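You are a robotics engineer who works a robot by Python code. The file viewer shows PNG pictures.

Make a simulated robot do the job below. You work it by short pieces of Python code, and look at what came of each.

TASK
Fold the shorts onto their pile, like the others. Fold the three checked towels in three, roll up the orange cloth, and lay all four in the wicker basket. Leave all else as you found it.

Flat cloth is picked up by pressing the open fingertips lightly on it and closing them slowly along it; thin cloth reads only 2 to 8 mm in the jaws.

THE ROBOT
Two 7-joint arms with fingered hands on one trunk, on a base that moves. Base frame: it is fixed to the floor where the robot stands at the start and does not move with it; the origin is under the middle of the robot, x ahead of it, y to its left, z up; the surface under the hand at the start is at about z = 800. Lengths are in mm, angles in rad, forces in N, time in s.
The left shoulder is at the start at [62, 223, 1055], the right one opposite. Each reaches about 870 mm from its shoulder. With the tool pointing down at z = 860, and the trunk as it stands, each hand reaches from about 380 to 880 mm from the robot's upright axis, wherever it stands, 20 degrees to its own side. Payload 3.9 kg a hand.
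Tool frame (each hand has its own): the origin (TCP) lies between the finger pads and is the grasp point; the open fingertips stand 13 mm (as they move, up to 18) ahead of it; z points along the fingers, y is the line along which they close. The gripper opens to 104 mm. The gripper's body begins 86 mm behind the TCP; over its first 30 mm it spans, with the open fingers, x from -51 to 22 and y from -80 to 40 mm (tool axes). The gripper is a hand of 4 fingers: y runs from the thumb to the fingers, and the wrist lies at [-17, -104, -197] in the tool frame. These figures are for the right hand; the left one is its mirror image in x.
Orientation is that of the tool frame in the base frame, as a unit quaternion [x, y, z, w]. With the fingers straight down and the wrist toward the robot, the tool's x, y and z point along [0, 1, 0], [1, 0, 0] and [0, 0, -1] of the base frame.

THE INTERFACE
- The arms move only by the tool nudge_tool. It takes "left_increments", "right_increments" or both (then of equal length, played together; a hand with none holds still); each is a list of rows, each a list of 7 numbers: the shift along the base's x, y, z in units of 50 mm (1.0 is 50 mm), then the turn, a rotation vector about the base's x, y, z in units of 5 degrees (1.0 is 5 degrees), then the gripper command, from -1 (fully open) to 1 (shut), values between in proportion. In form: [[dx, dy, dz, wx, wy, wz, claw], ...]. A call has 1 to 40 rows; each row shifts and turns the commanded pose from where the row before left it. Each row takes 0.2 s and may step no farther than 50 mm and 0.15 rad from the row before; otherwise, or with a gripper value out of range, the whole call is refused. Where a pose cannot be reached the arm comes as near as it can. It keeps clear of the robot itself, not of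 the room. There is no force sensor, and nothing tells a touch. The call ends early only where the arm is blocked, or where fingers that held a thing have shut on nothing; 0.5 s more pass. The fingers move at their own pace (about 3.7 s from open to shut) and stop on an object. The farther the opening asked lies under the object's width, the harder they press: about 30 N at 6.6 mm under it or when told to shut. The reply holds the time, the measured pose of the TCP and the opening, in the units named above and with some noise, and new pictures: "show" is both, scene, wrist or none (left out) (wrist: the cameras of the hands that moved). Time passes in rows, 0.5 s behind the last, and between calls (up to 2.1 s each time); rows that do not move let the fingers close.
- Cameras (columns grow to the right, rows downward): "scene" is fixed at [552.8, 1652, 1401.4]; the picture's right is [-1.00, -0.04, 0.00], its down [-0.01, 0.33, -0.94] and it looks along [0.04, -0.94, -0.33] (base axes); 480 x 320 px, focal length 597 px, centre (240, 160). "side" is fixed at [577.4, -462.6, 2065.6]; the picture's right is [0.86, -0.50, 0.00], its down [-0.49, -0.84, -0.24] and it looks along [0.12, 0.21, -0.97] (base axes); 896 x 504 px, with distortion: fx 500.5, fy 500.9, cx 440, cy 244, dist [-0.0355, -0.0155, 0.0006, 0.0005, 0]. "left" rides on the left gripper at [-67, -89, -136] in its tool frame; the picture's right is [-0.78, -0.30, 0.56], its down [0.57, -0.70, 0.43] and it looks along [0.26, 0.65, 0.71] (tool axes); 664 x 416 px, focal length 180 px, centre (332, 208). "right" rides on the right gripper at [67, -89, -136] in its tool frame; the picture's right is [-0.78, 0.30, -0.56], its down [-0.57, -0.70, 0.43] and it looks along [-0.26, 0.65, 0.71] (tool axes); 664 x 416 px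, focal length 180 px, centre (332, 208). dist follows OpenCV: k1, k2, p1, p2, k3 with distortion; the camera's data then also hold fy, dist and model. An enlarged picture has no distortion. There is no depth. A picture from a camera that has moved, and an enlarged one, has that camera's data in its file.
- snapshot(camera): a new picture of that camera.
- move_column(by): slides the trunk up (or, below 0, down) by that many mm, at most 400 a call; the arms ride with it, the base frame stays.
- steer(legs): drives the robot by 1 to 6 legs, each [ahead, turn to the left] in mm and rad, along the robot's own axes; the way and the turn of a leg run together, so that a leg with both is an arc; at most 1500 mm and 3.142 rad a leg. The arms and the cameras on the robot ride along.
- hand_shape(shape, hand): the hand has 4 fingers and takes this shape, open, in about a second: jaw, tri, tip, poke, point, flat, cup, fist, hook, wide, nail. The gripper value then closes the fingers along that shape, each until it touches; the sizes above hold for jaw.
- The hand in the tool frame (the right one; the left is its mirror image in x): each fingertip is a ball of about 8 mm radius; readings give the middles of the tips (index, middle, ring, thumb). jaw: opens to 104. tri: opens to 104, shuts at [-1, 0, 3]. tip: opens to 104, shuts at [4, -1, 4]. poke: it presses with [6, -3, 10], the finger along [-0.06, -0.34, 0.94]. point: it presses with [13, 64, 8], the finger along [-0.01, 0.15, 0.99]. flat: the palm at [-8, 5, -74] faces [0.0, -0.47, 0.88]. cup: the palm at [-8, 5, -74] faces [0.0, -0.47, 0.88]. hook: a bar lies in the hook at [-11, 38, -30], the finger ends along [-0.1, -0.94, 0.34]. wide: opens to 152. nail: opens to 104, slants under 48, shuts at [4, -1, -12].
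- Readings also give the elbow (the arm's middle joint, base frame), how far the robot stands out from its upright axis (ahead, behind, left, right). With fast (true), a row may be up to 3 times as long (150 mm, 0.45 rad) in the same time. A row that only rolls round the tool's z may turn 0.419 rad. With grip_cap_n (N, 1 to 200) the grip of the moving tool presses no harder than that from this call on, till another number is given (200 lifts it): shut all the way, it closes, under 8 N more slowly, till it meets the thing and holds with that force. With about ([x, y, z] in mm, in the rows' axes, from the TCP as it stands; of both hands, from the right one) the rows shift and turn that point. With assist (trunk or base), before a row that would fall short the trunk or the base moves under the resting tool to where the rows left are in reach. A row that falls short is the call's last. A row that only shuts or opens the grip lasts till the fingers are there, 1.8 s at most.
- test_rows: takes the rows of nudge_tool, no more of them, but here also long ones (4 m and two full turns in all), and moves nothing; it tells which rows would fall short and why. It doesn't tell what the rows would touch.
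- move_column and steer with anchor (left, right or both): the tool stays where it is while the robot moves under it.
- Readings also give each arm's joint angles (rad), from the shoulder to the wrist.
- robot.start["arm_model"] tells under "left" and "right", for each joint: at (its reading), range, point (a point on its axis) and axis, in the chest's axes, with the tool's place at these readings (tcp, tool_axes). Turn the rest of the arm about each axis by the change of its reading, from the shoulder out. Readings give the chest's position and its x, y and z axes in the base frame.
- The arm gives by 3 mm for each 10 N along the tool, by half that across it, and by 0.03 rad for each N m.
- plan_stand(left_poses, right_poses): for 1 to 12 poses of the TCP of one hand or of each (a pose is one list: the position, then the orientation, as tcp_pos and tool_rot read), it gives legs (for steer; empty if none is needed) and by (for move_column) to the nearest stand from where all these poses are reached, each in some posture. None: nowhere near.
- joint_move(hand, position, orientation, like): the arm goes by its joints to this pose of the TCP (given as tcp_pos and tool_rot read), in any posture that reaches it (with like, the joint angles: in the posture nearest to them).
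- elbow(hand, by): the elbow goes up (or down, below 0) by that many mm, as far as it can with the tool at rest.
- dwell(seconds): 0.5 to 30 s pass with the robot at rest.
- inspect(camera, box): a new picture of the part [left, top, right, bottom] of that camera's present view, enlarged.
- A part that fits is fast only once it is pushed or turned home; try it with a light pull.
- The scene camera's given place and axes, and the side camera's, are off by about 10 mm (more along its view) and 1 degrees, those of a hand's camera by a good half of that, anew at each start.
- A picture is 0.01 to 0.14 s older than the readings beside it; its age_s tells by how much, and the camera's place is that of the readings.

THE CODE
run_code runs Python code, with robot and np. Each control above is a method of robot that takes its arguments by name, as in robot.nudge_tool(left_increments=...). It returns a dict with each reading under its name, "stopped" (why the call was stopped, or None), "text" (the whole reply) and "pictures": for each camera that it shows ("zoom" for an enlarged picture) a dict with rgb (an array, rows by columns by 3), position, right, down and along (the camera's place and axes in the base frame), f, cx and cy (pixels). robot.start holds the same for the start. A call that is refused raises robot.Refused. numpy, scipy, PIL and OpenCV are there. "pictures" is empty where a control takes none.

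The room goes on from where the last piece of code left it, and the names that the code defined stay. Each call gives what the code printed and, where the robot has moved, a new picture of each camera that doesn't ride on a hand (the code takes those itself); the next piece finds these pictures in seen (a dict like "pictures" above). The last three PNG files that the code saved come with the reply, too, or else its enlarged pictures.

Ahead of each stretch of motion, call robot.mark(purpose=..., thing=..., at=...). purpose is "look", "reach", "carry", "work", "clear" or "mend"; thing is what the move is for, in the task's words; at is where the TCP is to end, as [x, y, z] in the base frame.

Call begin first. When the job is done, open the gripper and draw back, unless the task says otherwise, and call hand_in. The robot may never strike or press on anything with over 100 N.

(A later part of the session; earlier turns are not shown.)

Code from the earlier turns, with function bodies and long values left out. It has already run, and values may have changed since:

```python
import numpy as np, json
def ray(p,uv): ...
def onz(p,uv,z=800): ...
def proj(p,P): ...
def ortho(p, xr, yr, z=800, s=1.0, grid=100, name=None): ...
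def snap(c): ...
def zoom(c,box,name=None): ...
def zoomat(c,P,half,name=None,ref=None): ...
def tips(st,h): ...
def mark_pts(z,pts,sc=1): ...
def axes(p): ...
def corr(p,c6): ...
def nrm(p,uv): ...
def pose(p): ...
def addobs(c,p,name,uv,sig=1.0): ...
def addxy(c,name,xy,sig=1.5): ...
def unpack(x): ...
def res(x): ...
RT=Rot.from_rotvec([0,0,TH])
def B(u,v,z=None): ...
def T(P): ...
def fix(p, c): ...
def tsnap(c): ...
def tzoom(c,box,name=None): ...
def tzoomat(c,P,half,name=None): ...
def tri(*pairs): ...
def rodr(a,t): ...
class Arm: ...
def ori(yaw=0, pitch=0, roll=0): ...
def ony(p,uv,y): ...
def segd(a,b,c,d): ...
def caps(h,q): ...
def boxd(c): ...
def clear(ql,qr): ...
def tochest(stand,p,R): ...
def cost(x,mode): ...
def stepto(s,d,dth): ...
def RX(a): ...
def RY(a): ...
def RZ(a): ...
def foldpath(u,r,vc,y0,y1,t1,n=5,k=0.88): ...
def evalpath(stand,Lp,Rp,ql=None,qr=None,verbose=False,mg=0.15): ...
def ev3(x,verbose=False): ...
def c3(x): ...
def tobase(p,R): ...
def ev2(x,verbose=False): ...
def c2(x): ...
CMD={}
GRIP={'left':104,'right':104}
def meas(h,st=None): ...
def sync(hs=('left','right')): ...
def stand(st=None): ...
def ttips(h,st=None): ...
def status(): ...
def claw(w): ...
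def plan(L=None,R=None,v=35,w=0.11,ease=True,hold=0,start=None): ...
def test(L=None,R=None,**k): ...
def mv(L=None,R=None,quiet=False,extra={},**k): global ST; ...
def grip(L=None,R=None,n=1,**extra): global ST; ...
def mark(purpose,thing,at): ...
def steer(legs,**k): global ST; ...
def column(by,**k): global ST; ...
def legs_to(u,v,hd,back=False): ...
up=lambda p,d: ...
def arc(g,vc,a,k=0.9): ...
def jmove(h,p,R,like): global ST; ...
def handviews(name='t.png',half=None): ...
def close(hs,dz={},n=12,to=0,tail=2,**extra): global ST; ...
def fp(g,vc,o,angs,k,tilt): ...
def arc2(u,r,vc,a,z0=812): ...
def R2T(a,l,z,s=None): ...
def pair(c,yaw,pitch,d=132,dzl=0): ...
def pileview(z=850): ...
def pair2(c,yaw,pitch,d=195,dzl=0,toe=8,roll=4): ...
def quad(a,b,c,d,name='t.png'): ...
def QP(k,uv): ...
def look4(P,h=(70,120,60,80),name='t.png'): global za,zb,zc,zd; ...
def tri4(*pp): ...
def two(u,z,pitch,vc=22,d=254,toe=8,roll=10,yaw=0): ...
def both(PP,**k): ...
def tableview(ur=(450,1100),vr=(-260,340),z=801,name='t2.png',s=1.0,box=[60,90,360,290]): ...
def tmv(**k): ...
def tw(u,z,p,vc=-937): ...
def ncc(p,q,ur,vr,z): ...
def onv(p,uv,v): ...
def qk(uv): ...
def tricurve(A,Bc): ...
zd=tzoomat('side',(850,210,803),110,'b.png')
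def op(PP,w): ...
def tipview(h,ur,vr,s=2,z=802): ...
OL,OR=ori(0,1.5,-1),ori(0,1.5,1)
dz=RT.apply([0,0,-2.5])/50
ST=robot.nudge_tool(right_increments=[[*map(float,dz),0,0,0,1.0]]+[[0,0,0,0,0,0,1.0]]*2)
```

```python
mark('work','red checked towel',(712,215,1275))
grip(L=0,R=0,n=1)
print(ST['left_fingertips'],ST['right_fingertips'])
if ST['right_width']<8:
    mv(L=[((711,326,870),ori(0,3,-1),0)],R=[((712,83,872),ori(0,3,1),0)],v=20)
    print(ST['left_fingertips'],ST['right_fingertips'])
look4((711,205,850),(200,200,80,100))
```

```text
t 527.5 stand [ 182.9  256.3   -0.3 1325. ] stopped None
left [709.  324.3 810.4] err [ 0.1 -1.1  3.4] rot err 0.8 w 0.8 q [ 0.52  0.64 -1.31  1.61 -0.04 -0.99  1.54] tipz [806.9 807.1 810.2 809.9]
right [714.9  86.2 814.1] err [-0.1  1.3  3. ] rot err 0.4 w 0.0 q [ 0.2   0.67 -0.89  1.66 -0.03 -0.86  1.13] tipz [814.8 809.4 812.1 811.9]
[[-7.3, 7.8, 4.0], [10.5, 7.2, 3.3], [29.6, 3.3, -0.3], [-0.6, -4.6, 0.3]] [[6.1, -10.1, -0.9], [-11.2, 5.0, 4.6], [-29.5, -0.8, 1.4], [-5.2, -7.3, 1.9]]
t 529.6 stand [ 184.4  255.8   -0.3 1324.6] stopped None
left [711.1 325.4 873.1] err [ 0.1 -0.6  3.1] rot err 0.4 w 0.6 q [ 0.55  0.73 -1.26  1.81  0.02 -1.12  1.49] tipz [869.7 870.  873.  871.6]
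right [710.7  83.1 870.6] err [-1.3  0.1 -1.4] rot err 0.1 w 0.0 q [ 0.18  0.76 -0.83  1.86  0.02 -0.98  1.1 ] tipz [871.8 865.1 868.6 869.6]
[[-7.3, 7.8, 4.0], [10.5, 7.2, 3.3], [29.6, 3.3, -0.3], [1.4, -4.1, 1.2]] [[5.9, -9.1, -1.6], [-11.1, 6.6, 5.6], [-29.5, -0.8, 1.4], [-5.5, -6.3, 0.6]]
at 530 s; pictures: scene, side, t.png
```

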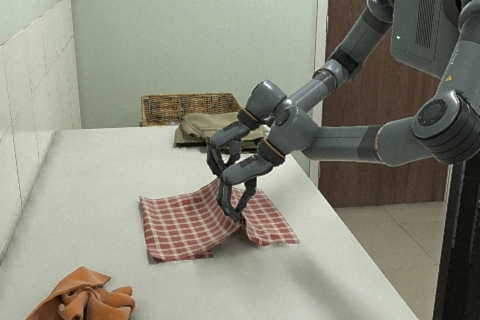

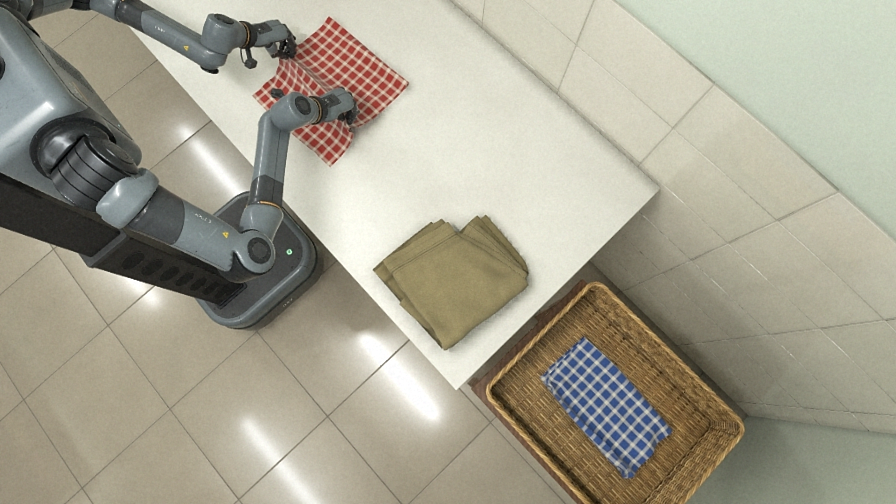

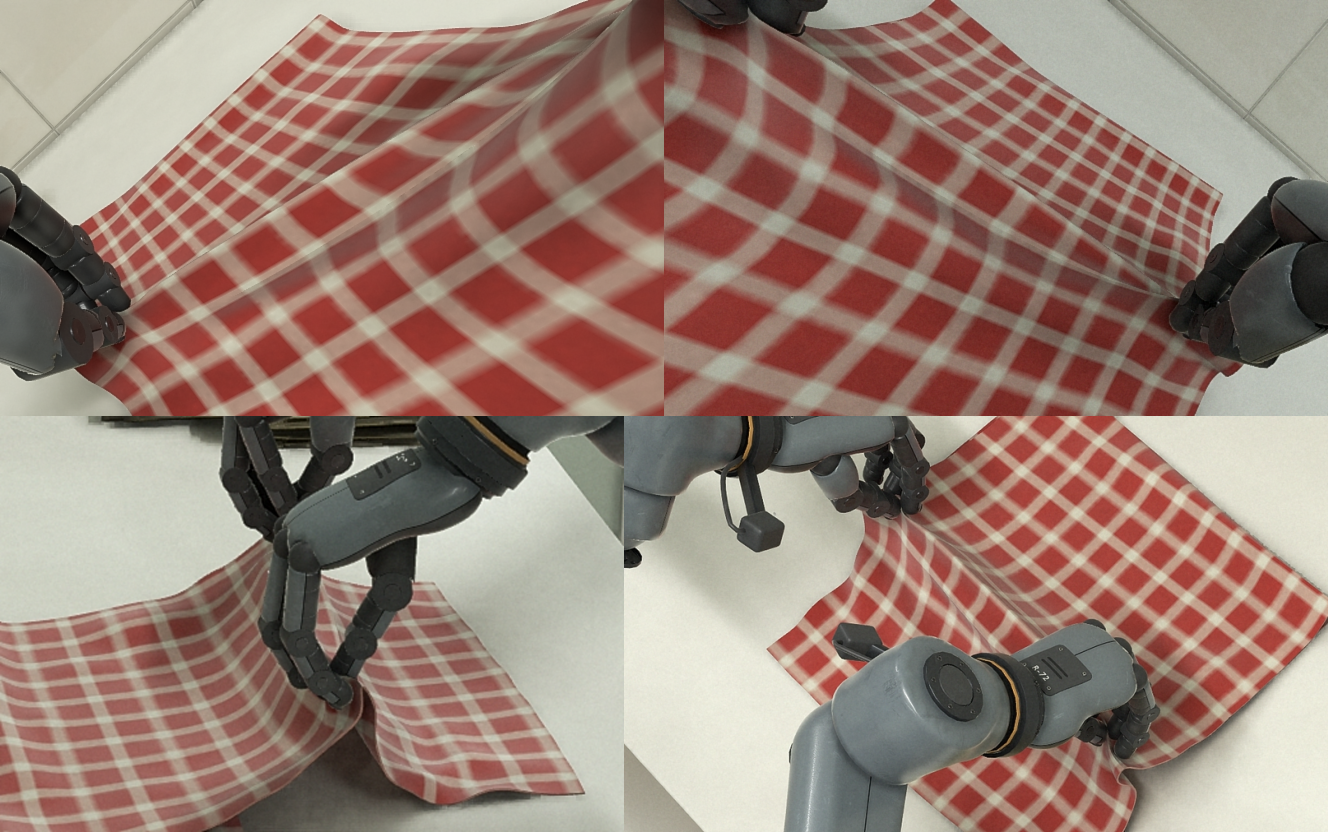

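```python
k=dict(toe=0,roll=1,d=246)
ok=tmv(**both([two(715,1000,6,vc=207,**k),two(720,1150,11,vc=212,**k),two(715,1275,15,vc=217,**k)],v=38,hold=2))
print(ST['left_fingertips'],ST['right_fingertips'])
look4((715,217,1100),(200,200,130,120))
```

```text
15 rows: every row is in reach
left fingertips at the last pose, as now bent (base frame): [[633.0, 484.0, 1276.0], [628.0, 501.0, 1276.0], [619.0, 519.0, 1278.0], [619.0, 489.0, 1276.0]]
right fingertips at the last pose, as now bent (base frame): [[665.0, 253.0, 1273.0], [686.0, 240.0, 1270.0], [682.0, 221.0, 1273.0], [671.0, 243.0, 1271.0]]
t 533.1 stand [ 184.6  255.9   -0.3 1325.5] stopped None
left [ 715.   340.  1277.2] err [-0.   0.   2.2] rot err 0.4 w 0.6 q [ 0.98  0.94 -0.69  2.38  0.65 -1.76  1.27] tipz [1275.5 1275.8 1277.9 1274.9]
right [ 713.8   94.3 1273.7] err [-1.2  0.3 -1.3] rot err 0.1 w 0.0 q [ 0.69  0.92 -0.38  2.42  0.63 -1.74  1.02] tipz [1273.  1268.3 1271.6 1271.6]
[[-7.3, 7.8, 4.0], [10.5, 7.2, 3.3], [29.6, 3.3, -0.3], [1.4, -4.1, 1.2]] [[5.9, -9.1, -1.6], [-10.7, 6.7, 7.2], [-29.5, -0.8, 1.4], [-4.7, -4.3, 0.9]]
at 534 s; pictures: scene, side, t.png
```

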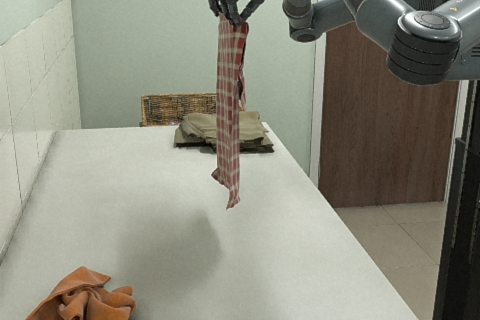

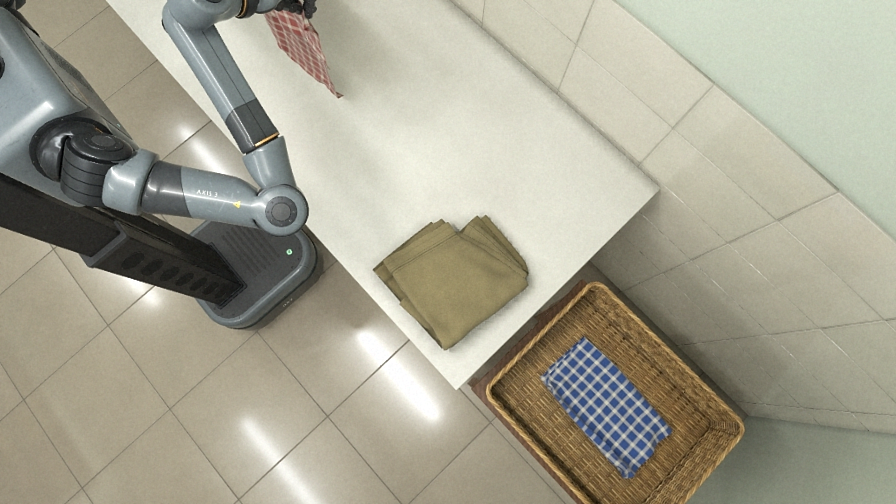

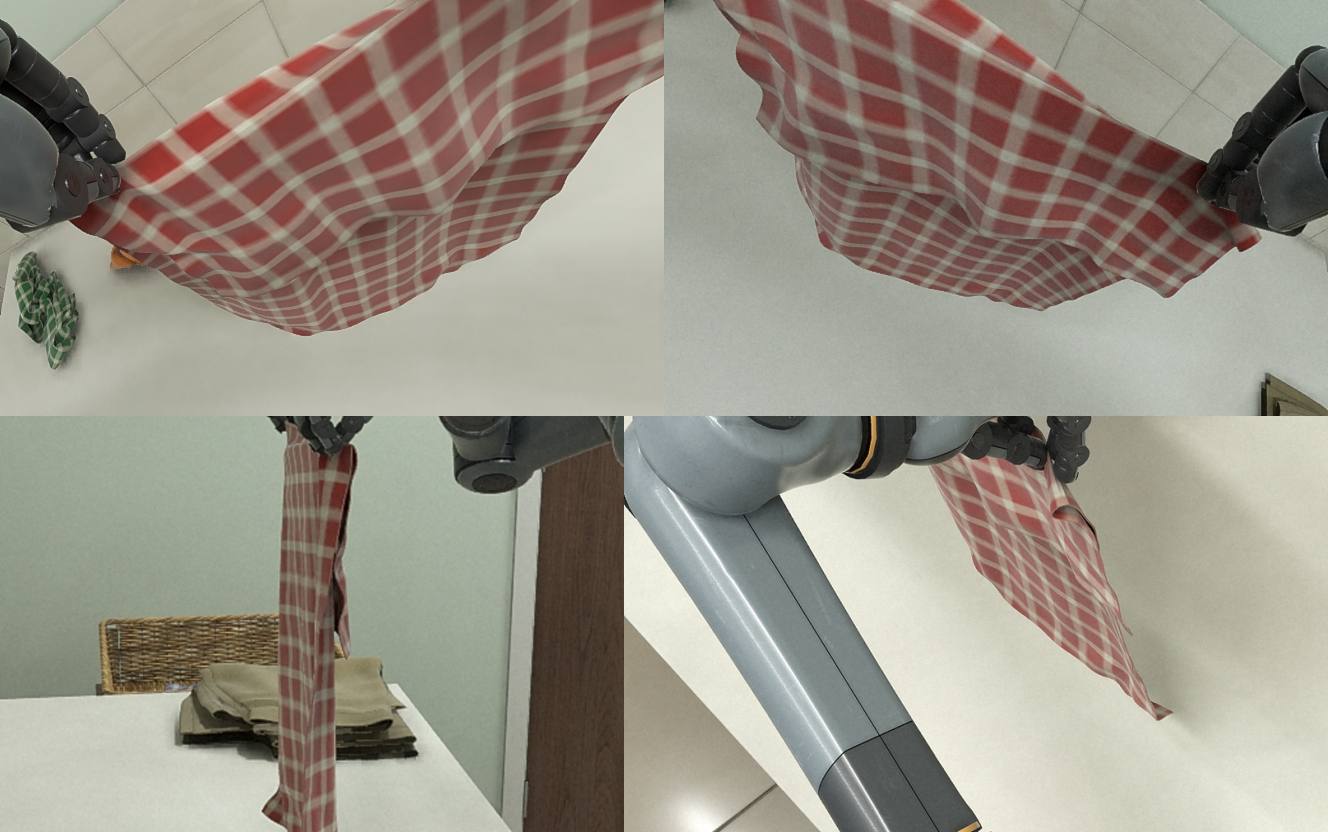

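```python
look4((730,70,920),(50,50,35,35))
ps=tsnap('scene'); 
zz_=tzoomat('scene',(715,217,1000),100,'a.png')
```

```text
at 536 s; pictures: t.png, a.png
```

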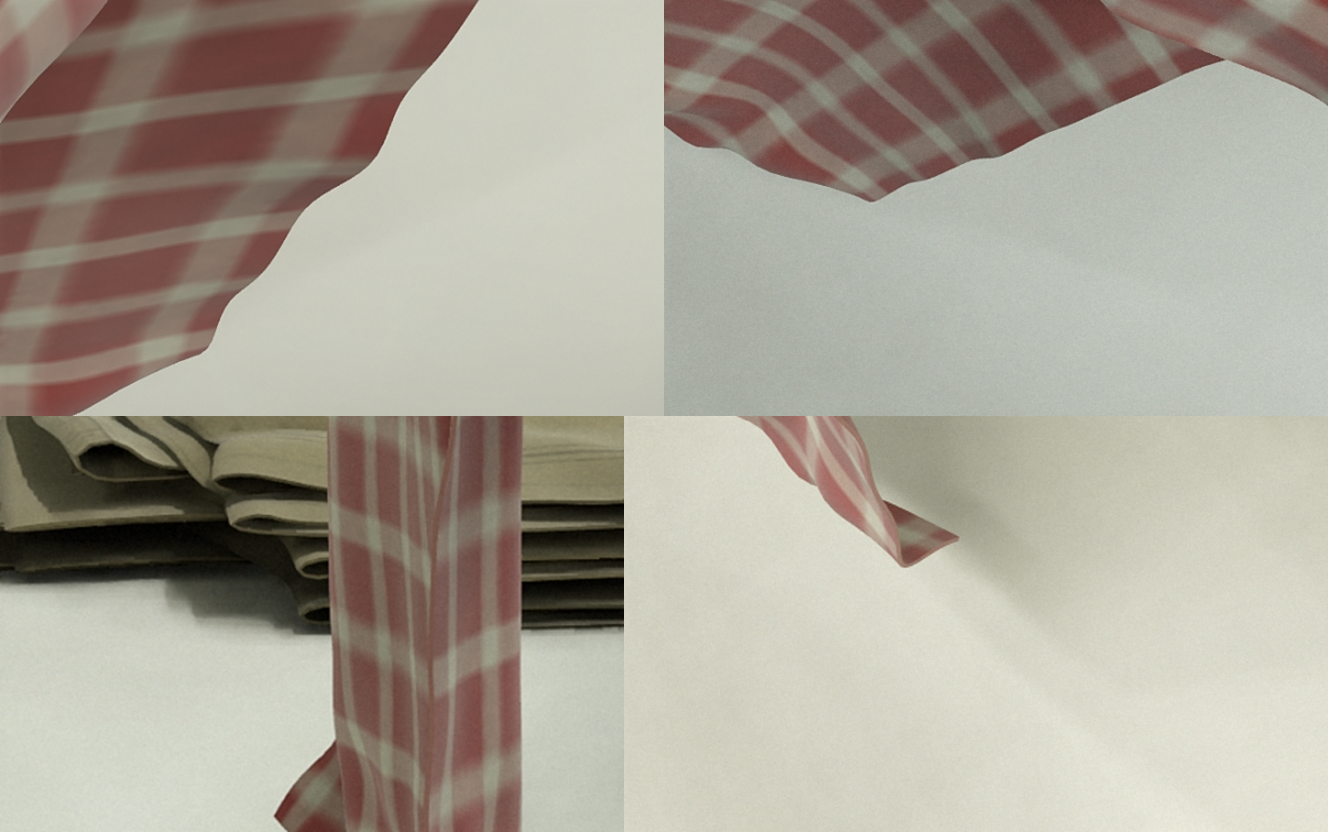

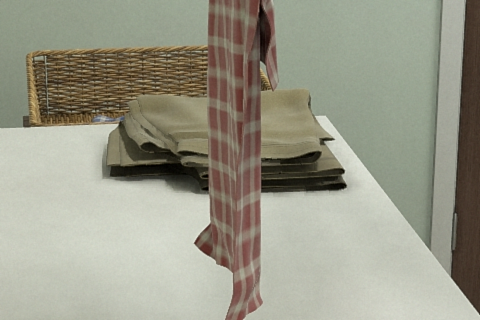

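```python
mark('carry','red checked towel',(700,-937,1275))
lg=legs_to(170,-897,0); print(lg)
steer(lg)
print(ST['left_fingertips'],ST['right_fingertips'])
pz=tzoomat('side',(710,-940,672),150)
ortho(pz,(480,930),(-1200,-660),674,1.6,50,'a.png')
```

```text
[(0, np.float64(-90.43629080073971)), (np.float64(1152.9988746435092), 0), (0, np.float64(90.72697562942028))]
t 549.8 stand [ 157.6 -889.7   -0.9 1325.4] stopped None
left [ 689.5 -812.1 1276.9] err [0. 0. 0.] rot err 0.0 w 0.0 q [ 0.98  0.94 -0.7   2.38  0.65 -1.76  1.28] tipz [1275.3 1275.4 1277.2 1275.1]
right [  685.1 -1057.4  1273.5] err [0. 0. 0.] rot err 0.0 w 0.0 q [ 0.68  0.92 -0.38  2.43  0.62 -1.74  1.02] tipz [1272.7 1268.1 1271.5 1271.6]
[[-7.3, 7.8, 4.0], [11.4, 8.1, 3.6], [29.8, 2.0, -0.3], [1.3, -1.6, 1.4]] [[5.9, -9.1, -1.6], [-10.9, 8.0, 7.6], [-29.5, -0.8, 1.4], [-5.0, -3.9, 0.8]]
at 550 s; pictures: scene, side, a.png
```

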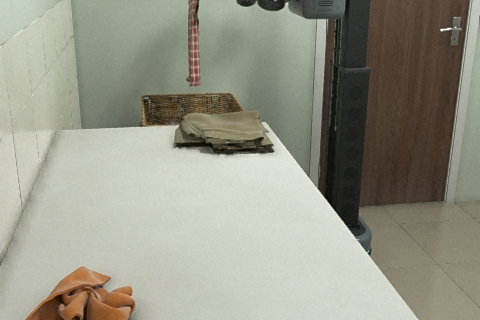

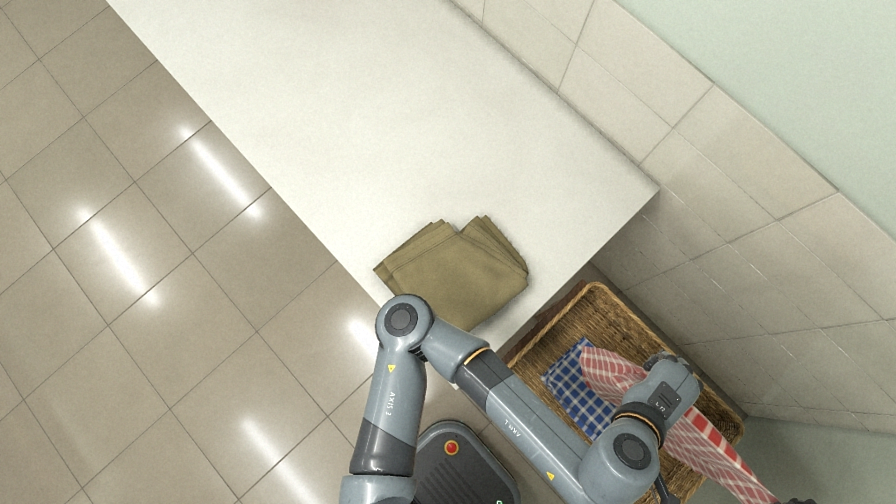

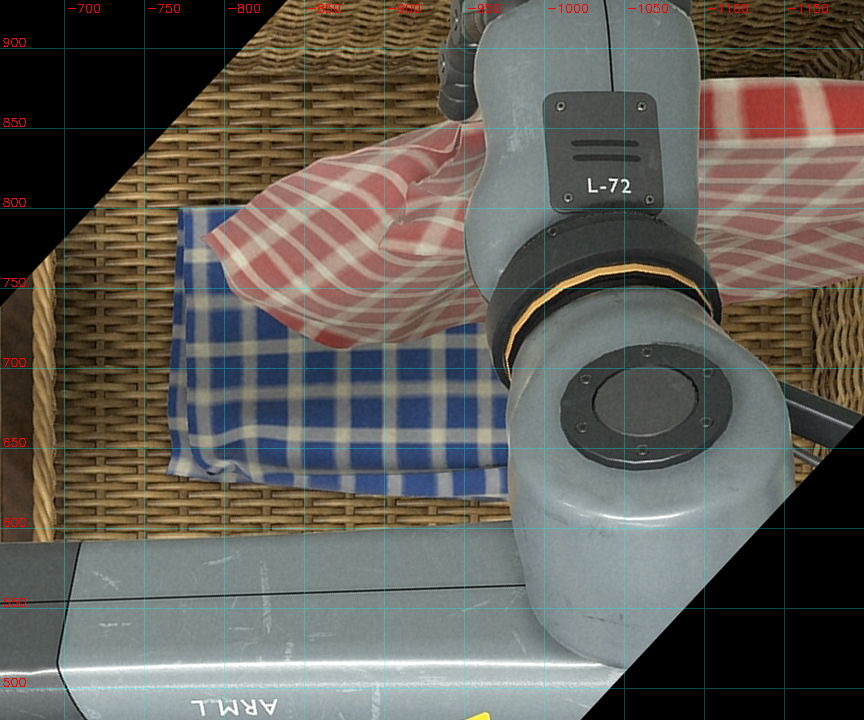

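```python
def tw2(u,z,p,vc=-938,d=248): return two(u,z,p,vc=vc,d=d,toe=0,roll=1)
mark('work','red checked towel',(626,-938,696))
P1=[tw2(665,1160,8,-936),tw2(652,1066,4),tw2(672,1028,3),tw2(752,955,2),tw2(846,878,2)]
ok=tmv(**both(P1,v=32))
look4((730,-938,700),(200,200,60,130))
```

```text
17 rows: every row is in reach
left fingertips at the last pose, as now bent (base frame): [[1014.0, -613.0, 875.0], [1010.0, -595.0, 874.0], [1000.0, -578.0, 878.0], [1002.0, -607.0, 877.0]]
right fingertips at the last pose, as now bent (base frame): [[1049.0, -846.0, 879.0], [1069.0, -859.0, 871.0], [1065.0, -878.0, 877.0], [1056.0, -856.0, 877.0]]
t 554.4 stand [ 157.7 -890.1   -0.9 1325.5] stopped None
left [ 846.1 -814.8  877.6] err [ 0.1 -0.8 -0.4] rot err 0.3 w 0.0 q [ 0.81  0.5  -1.17  1.21  0.34 -0.87  1.21] tipz [874.1 874.1 877.3 876.1]
right [  846.  -1062.2   877.8] err [ 0.  -0.2 -0.2] rot err 0.1 w 0.0 q [ 0.62  0.51 -0.85  1.24  0.33 -0.85  0.87] tipz [879.2 870.3 875.9 876.8]
at 555 s; pictures: scene, side, t.png
```

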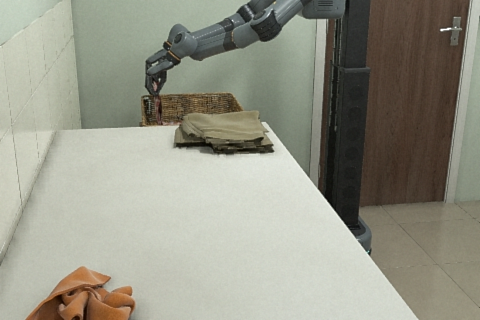

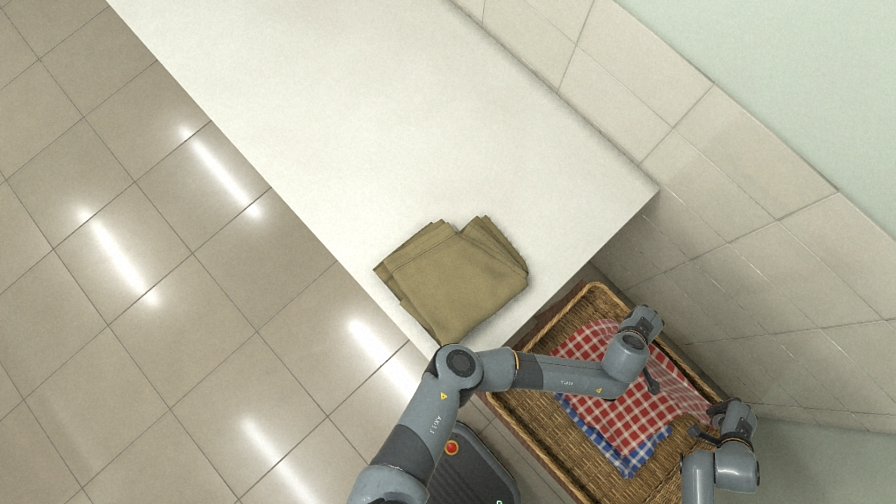

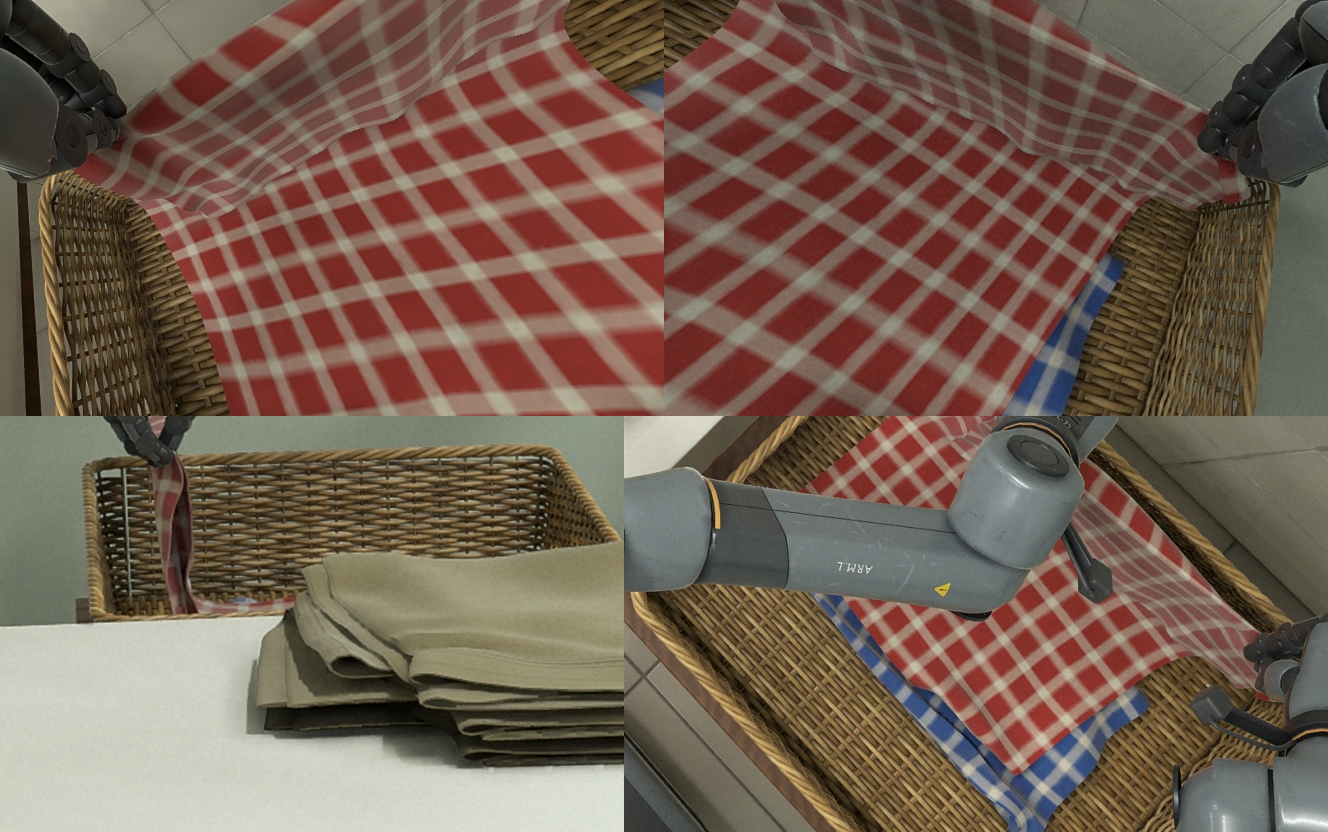

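```python
pz=tzoomat('side',(710,-940,676),150)
ortho(pz,(560,900),(-1160,-720),678,2,50,'a.png')
for uv in [(1018,773),(808,488),(935,690)]: print(np.round(onz(zd,QP(3,uv),678)))
tri4((205,215),(780,15)); tri4((535,33),(1125,190))
```

```text
[  653. -1057.   678.]
[ 699. -741.  678.]
[ 651. -954.  678.]
[ 818.8 -813.4  763.3] [3.6, 3.6]
[  837.3 -1060.9   717.3] [3.2, 3.2]
at 555 s; pictures: a.png
```

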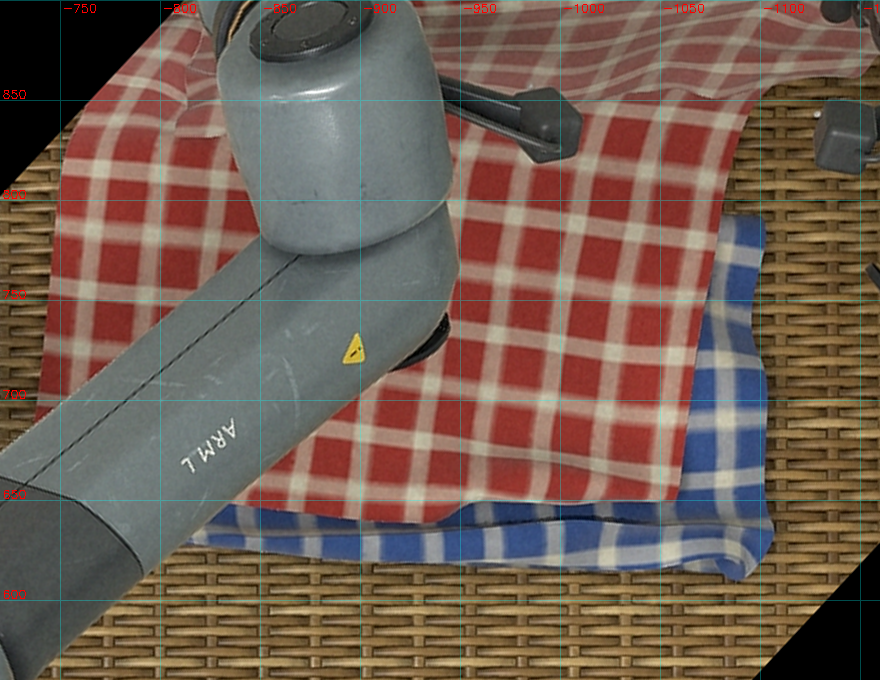

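```python
def tw3(u,z,p,vc,yaw,d=248): return two(u,z,p,vc=vc,d=d,toe=0,roll=1,yaw=yaw)
P2=[tw3(822,856,2,-927,-3),tw3(770,818,2,-915,-6),tw3(712,768,2,-907,-7),tw3(668,722,2,-902,-7),tw3(651,701,3,-900,-7)]
ok=tmv(**both(P2,v=26))
look4((730,-910,690),(200,200,60,130))
pz=tzoomat('side',(710,-940,676),150)
ortho(pz,(560,900),(-1160,-700),682,2,50,'a.png')
```

```text
13 rows: every row is in reach
left fingertips at the last pose, as now bent (base frame): [[829.0, -618.0, 698.0], [828.0, -600.0, 697.0], [820.0, -581.0, 701.0], [819.0, -611.0, 700.0]]
right fingertips at the last pose, as now bent (base frame): [[836.0, -853.0, 702.0], [855.0, -868.0, 695.0], [848.0, -887.0, 700.0], [842.0, -864.0, 700.0]]
t 557.9 stand [ 157.4 -890.3   -0.9 1325.1] stopped None
left [ 664.3 -777.9  701. ] err [-1.8 -1.  -0. ] rot err 0.3 w 0.0 q [ 0.33  0.55 -1.22  1.23 -0.32 -0.59  1.55] tipz [697.5 697.6 700.9 699.5]
right [  635.  -1022.7   701.2] err [-0.9  0.4  0.2] rot err 0.3 w 0.0 q [ 0.11  0.42 -0.96  1.28 -0.46 -0.74  1.49] tipz [702.5 693.8 699.2 699.7]
at 558 s; pictures: scene, side, t.png, a.png
```

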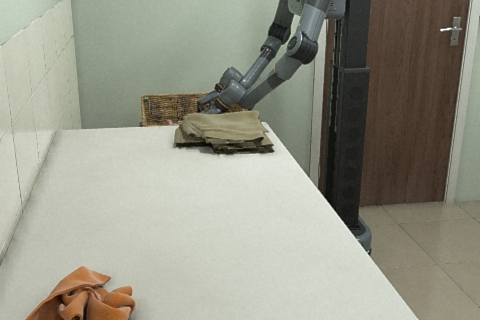

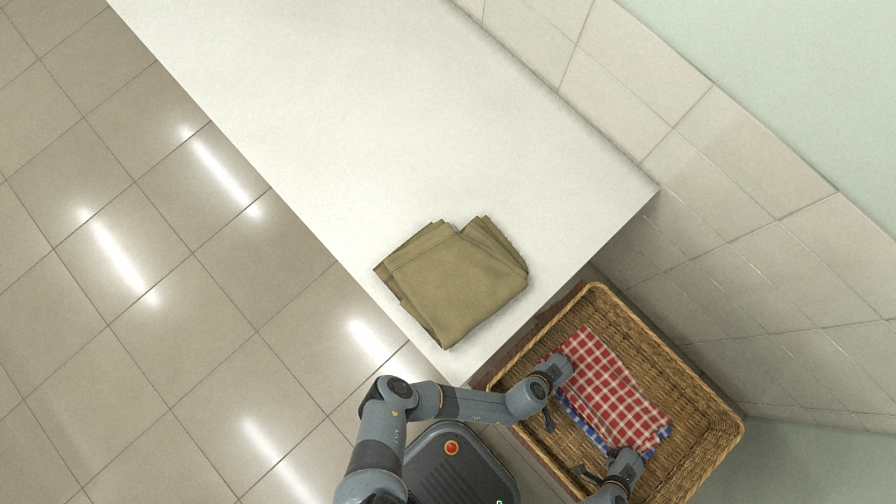

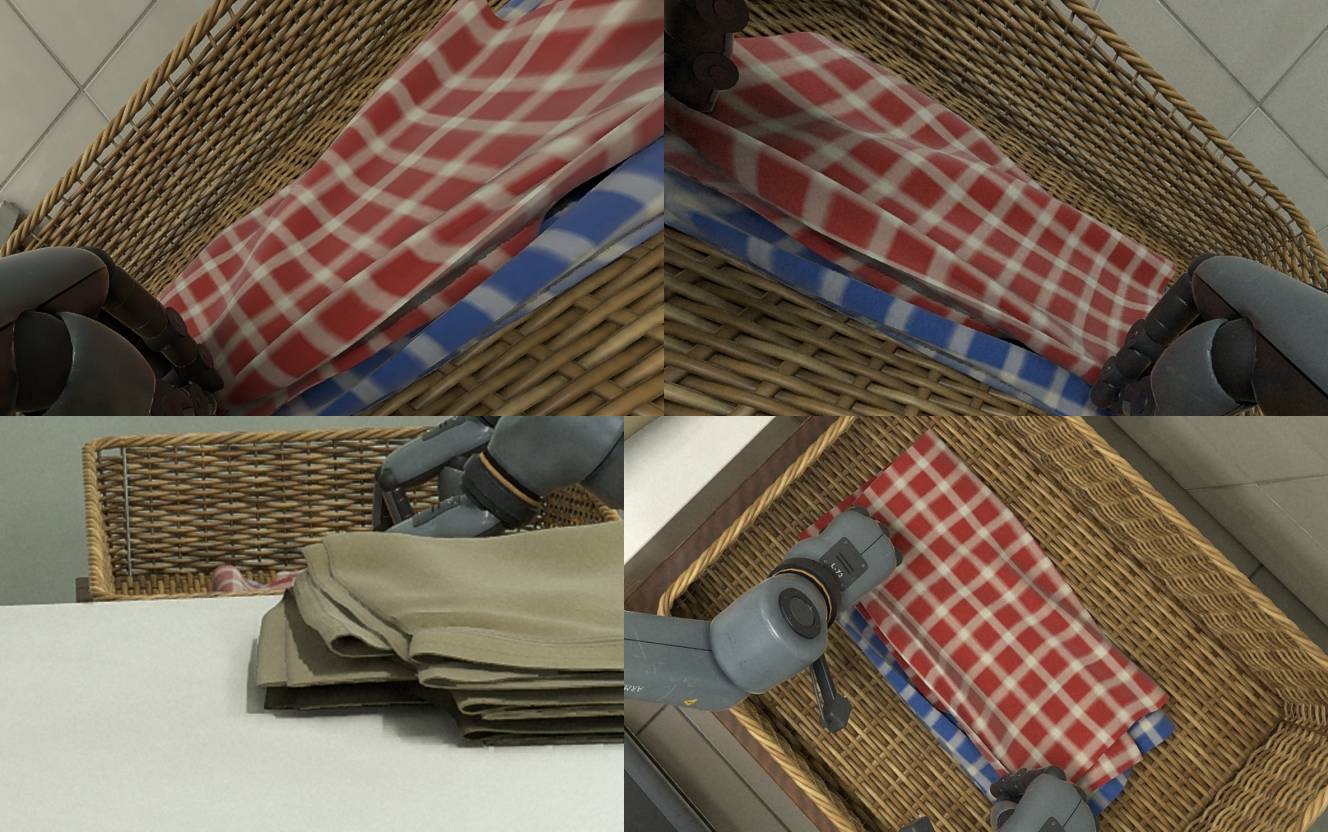

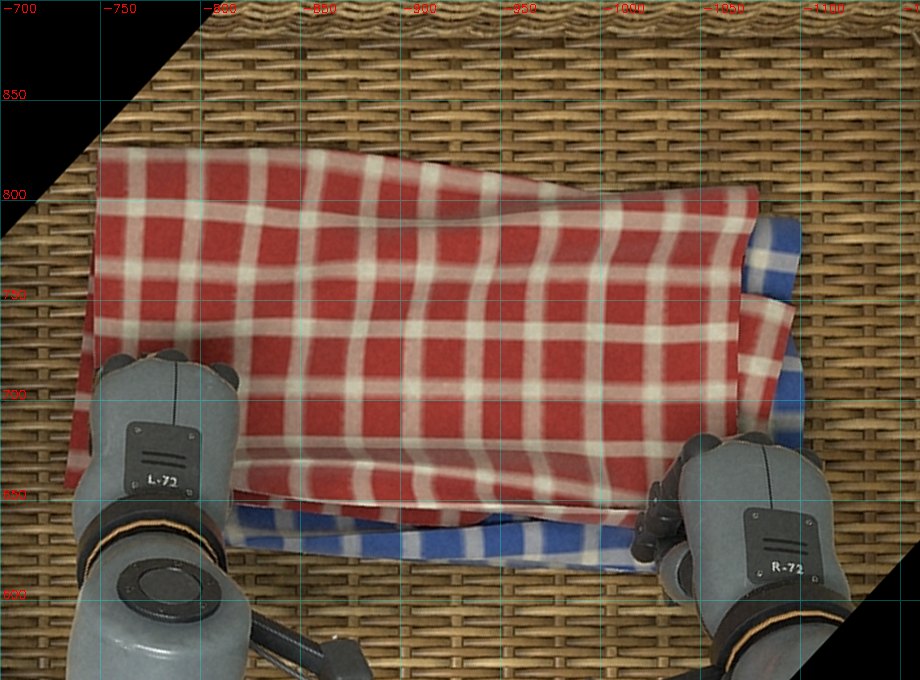

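```python
z1=tzoomat('side',(745,-1075,682),38,'a.png')
z2=tzoomat('side',(760,-750,682),38,'b.png')
z3=tzoomat('left',(740,-1075,682),40,'c.png')
```

```text
at 558 s; pictures: a.png, b.png, c.png
```

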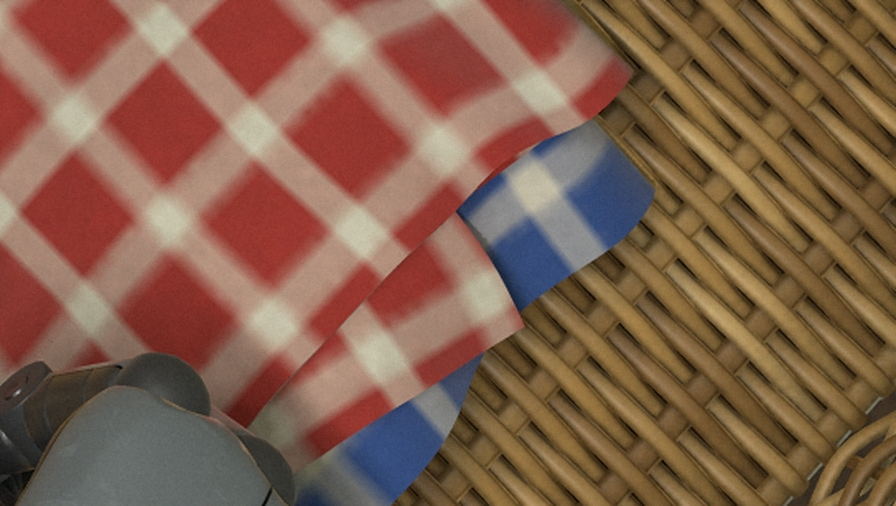

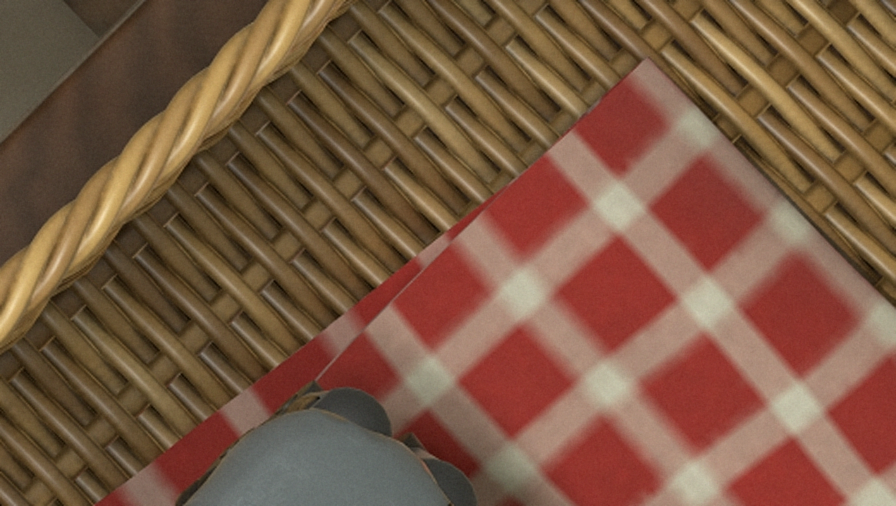

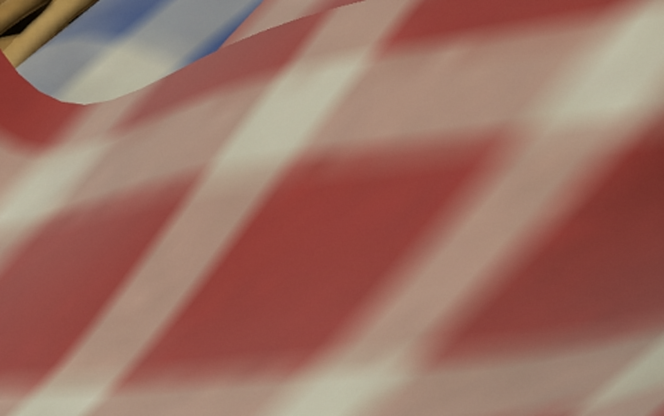

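```python
z1=tzoom('left',[330,60,664,300],'a.png'); z2=tzoom('right',[0,60,334,300],'b.png')
z3=tzoomat('scene',(720,-1050,690),30,'c.png')
```

```text
at 558 s; pictures: a.png, b.png, c.png
```

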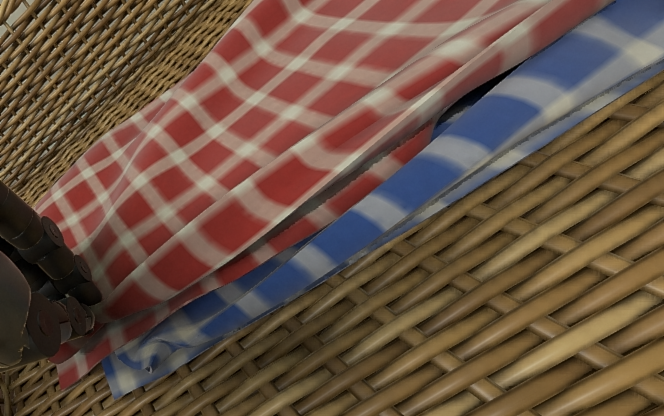

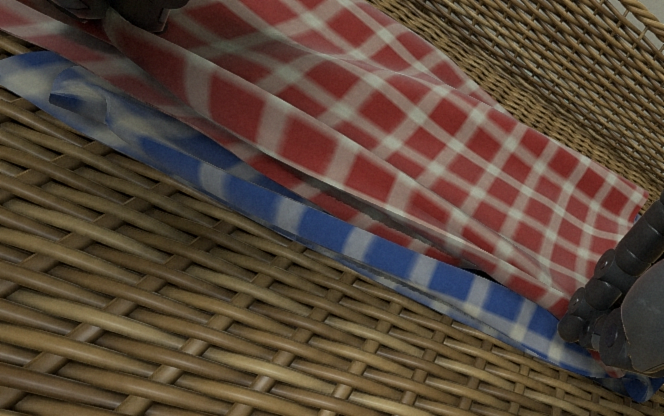

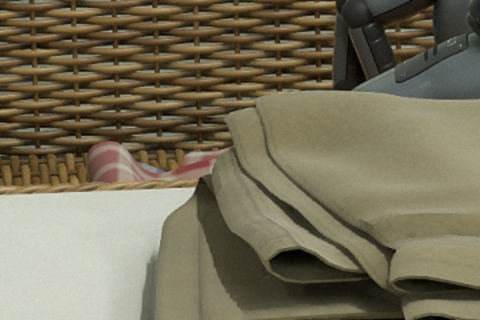

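```python
mark('mend','red checked towel',(648,-900,700))
U=[tw3(668,755,2,-902,-7),tw3(715,822,2,-906,-7),tw3(785,868,2,-913,-7),tw3(838,880,2,-917,-7)]
ok=tmv(**both(U,v=30,hold=1))
look4((800,-910,740),(200,200,40,130))
```

```text
12 rows: every row is in reach
left fingertips at the last pose, as now bent (base frame): [[1016.0, -593.0, 877.0], [1014.0, -575.0, 877.0], [1006.0, -557.0, 880.0], [1005.0, -586.0, 879.0]]
right fingertips at the last pose, as now bent (base frame): [[1022.0, -829.0, 881.0], [1041.0, -844.0, 874.0], [1035.0, -863.0, 879.0], [1029.0, -839.0, 879.0]]
t 560.7 stand [ 157.  -890.2   -0.9 1325.7] stopped None
left [ 853.  -794.7  880.2] err [-0.1 -0.8  0.2] rot err 0.2 w 0.0 q [ 0.83  0.56 -1.19  1.21  0.45 -0.76  1.06] tipz [876.6 876.7 880.  878.7]
right [  822.4 -1040.2   881. ] err [-0.5 -0.1  1. ] rot err 0.3 w 0.0 q [ 0.56  0.46 -0.82  1.32  0.16 -0.98  1.04] tipz [882.4 873.5 878.9 879.5]
at 562 s; pictures: scene, side, t.png
```

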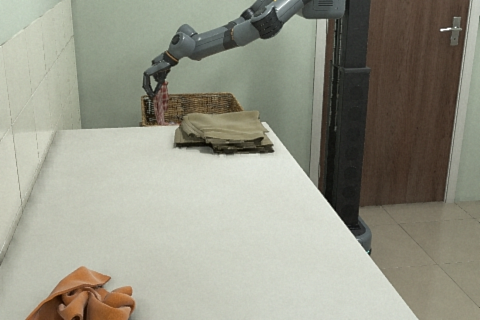

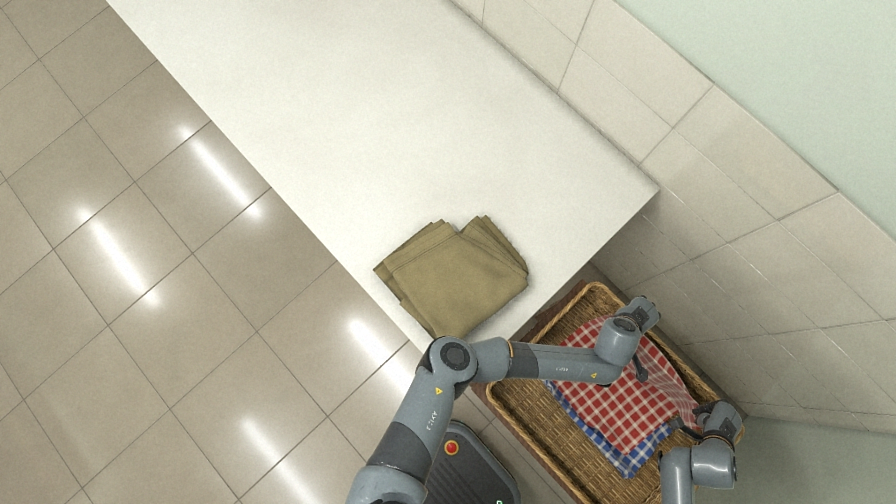

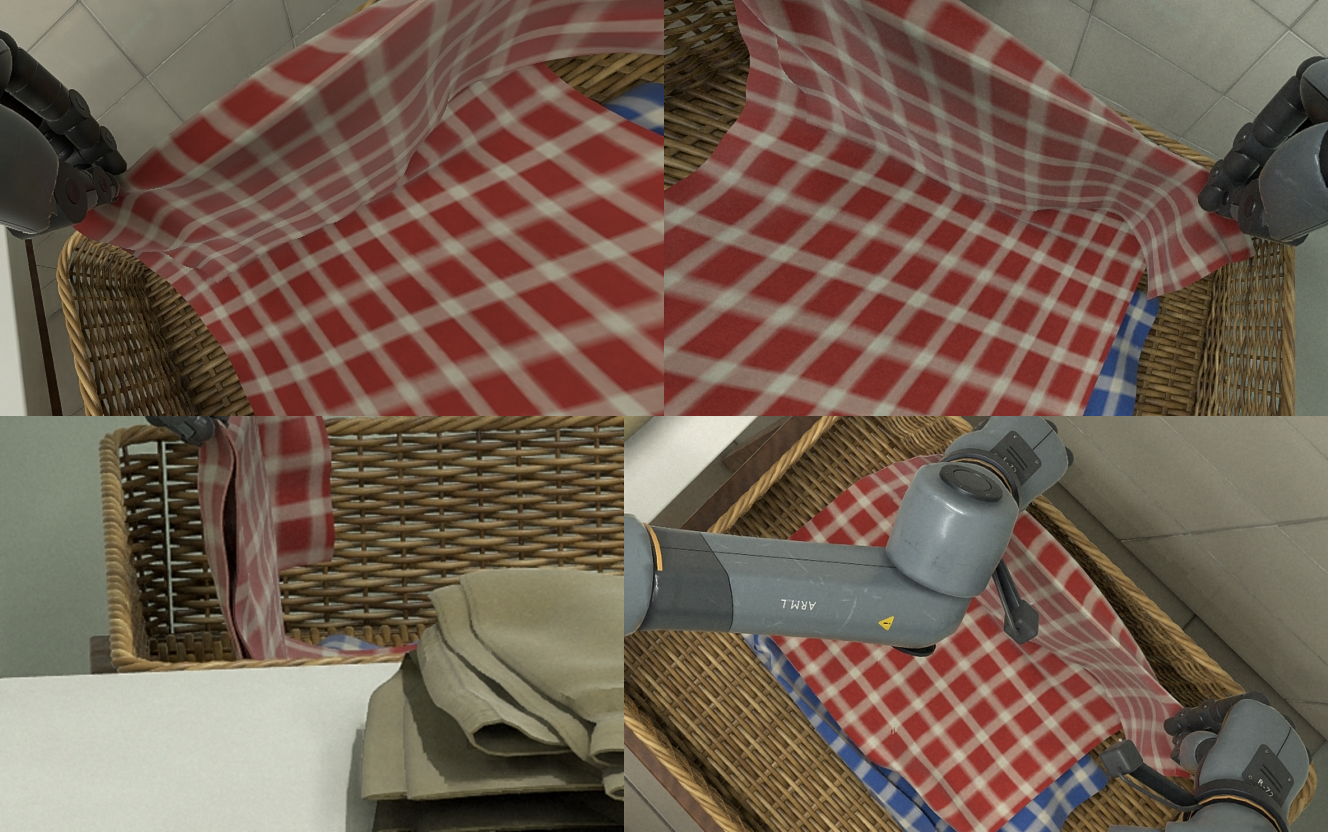

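```python
tri4((1150,297),(333,560))
RE=[(778,45),(790,80),(830,125),(880,150),(940,185),(1000,208),(1040,212),(1085,208),(1120,215),(1142,245),(1150,297)]
_=tricurve([(165,250),(195,268),(250,262),(320,232),(370,200),(405,178),(420,140),(450,100),(490,65),(560,53),(650,52)],RE)
```

```text
[  782.9 -1068.9   735.6] [0.2, 0.2]
(165, 250) [ 638. -942. 1307.] [0.1, 0.1] [1078.  209.]
(195, 268) [ 843. -771.  715.] [0.0, 0.0] [800.  91.]
(250, 262) [ 817. -818.  749.] [1.4, 1.4] [830. 125.]
(320, 232) [ 793. -861.  830.] [1.0, 1.0] [829. 124.]
(370, 200) [ 784. -877.  868.] [0.0, 0.0] [820. 114.]
(405, 178) [ 780. -883.  888.] [0.0, 0.0] [808. 101.]
(420, 140) [ 781. -885.  910.] [0.0, 0.0] [782.  56.]
(450, 100) [  874. -1085.   580.] [0.0, 0.0] [1137.  239.]
(490, 65) [  825. -1004.   772.] [0.0, 0.0] [1113.  214.]
(560, 53) [ 795. -972.  839.] [0.0, 0.0] [1074.  209.]
(650, 52) [ 768. -904.  931.] [0.0, 0.0] [789.  78.]
at 562 s; pictures: none, as the robot has not moved
```

```python
def tw4(u,z,vc,ry,p=2):
    l,r=tw3(u,z,p,vc,-7); return l,(r[0],RZ(ry)*r[1])
D=[tw4(838,858,-917,18),tw4(830,834,-917,22)]
ok=tmv(**both(D,v=14,w=0.1))
look4((800,-910,720),(200,200,40,130))
```

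```text
7 rows: every row is in reach
left fingertips at the last pose, as now bent (base frame): [[1008.0, -595.0, 831.0], [1006.0, -577.0, 831.0], [998.0, -558.0, 834.0], [997.0, -588.0, 833.0]]
right fingertips at the last pose, as now bent (base frame): [[1013.0, -834.0, 835.0], [1036.0, -841.0, 828.0], [1037.0, -861.0, 833.0], [1024.0, -841.0, 833.0]]
t 564.7 stand [ 157.8 -890.5   -0.9 1325.6] stopped None
left [ 844.7 -794.3  833.7] err [-0.4 -0.3 -0.3] rot err 0.1 w 0.0 q [ 0.78  0.49 -1.2   1.08  0.37 -0.67  1.09] tipz [830.1 830.2 833.6 832.2]
right [  814.7 -1039.9   834.5] err [-0.2  0.2  0.5] rot err 0.2 w 0.0 q [ 0.58  0.53 -0.92  1.24  0.44 -0.67  0.63] tipz [835.9 827.  832.6 833. ]
at 566 s; pictures: scene, side, t.png
```

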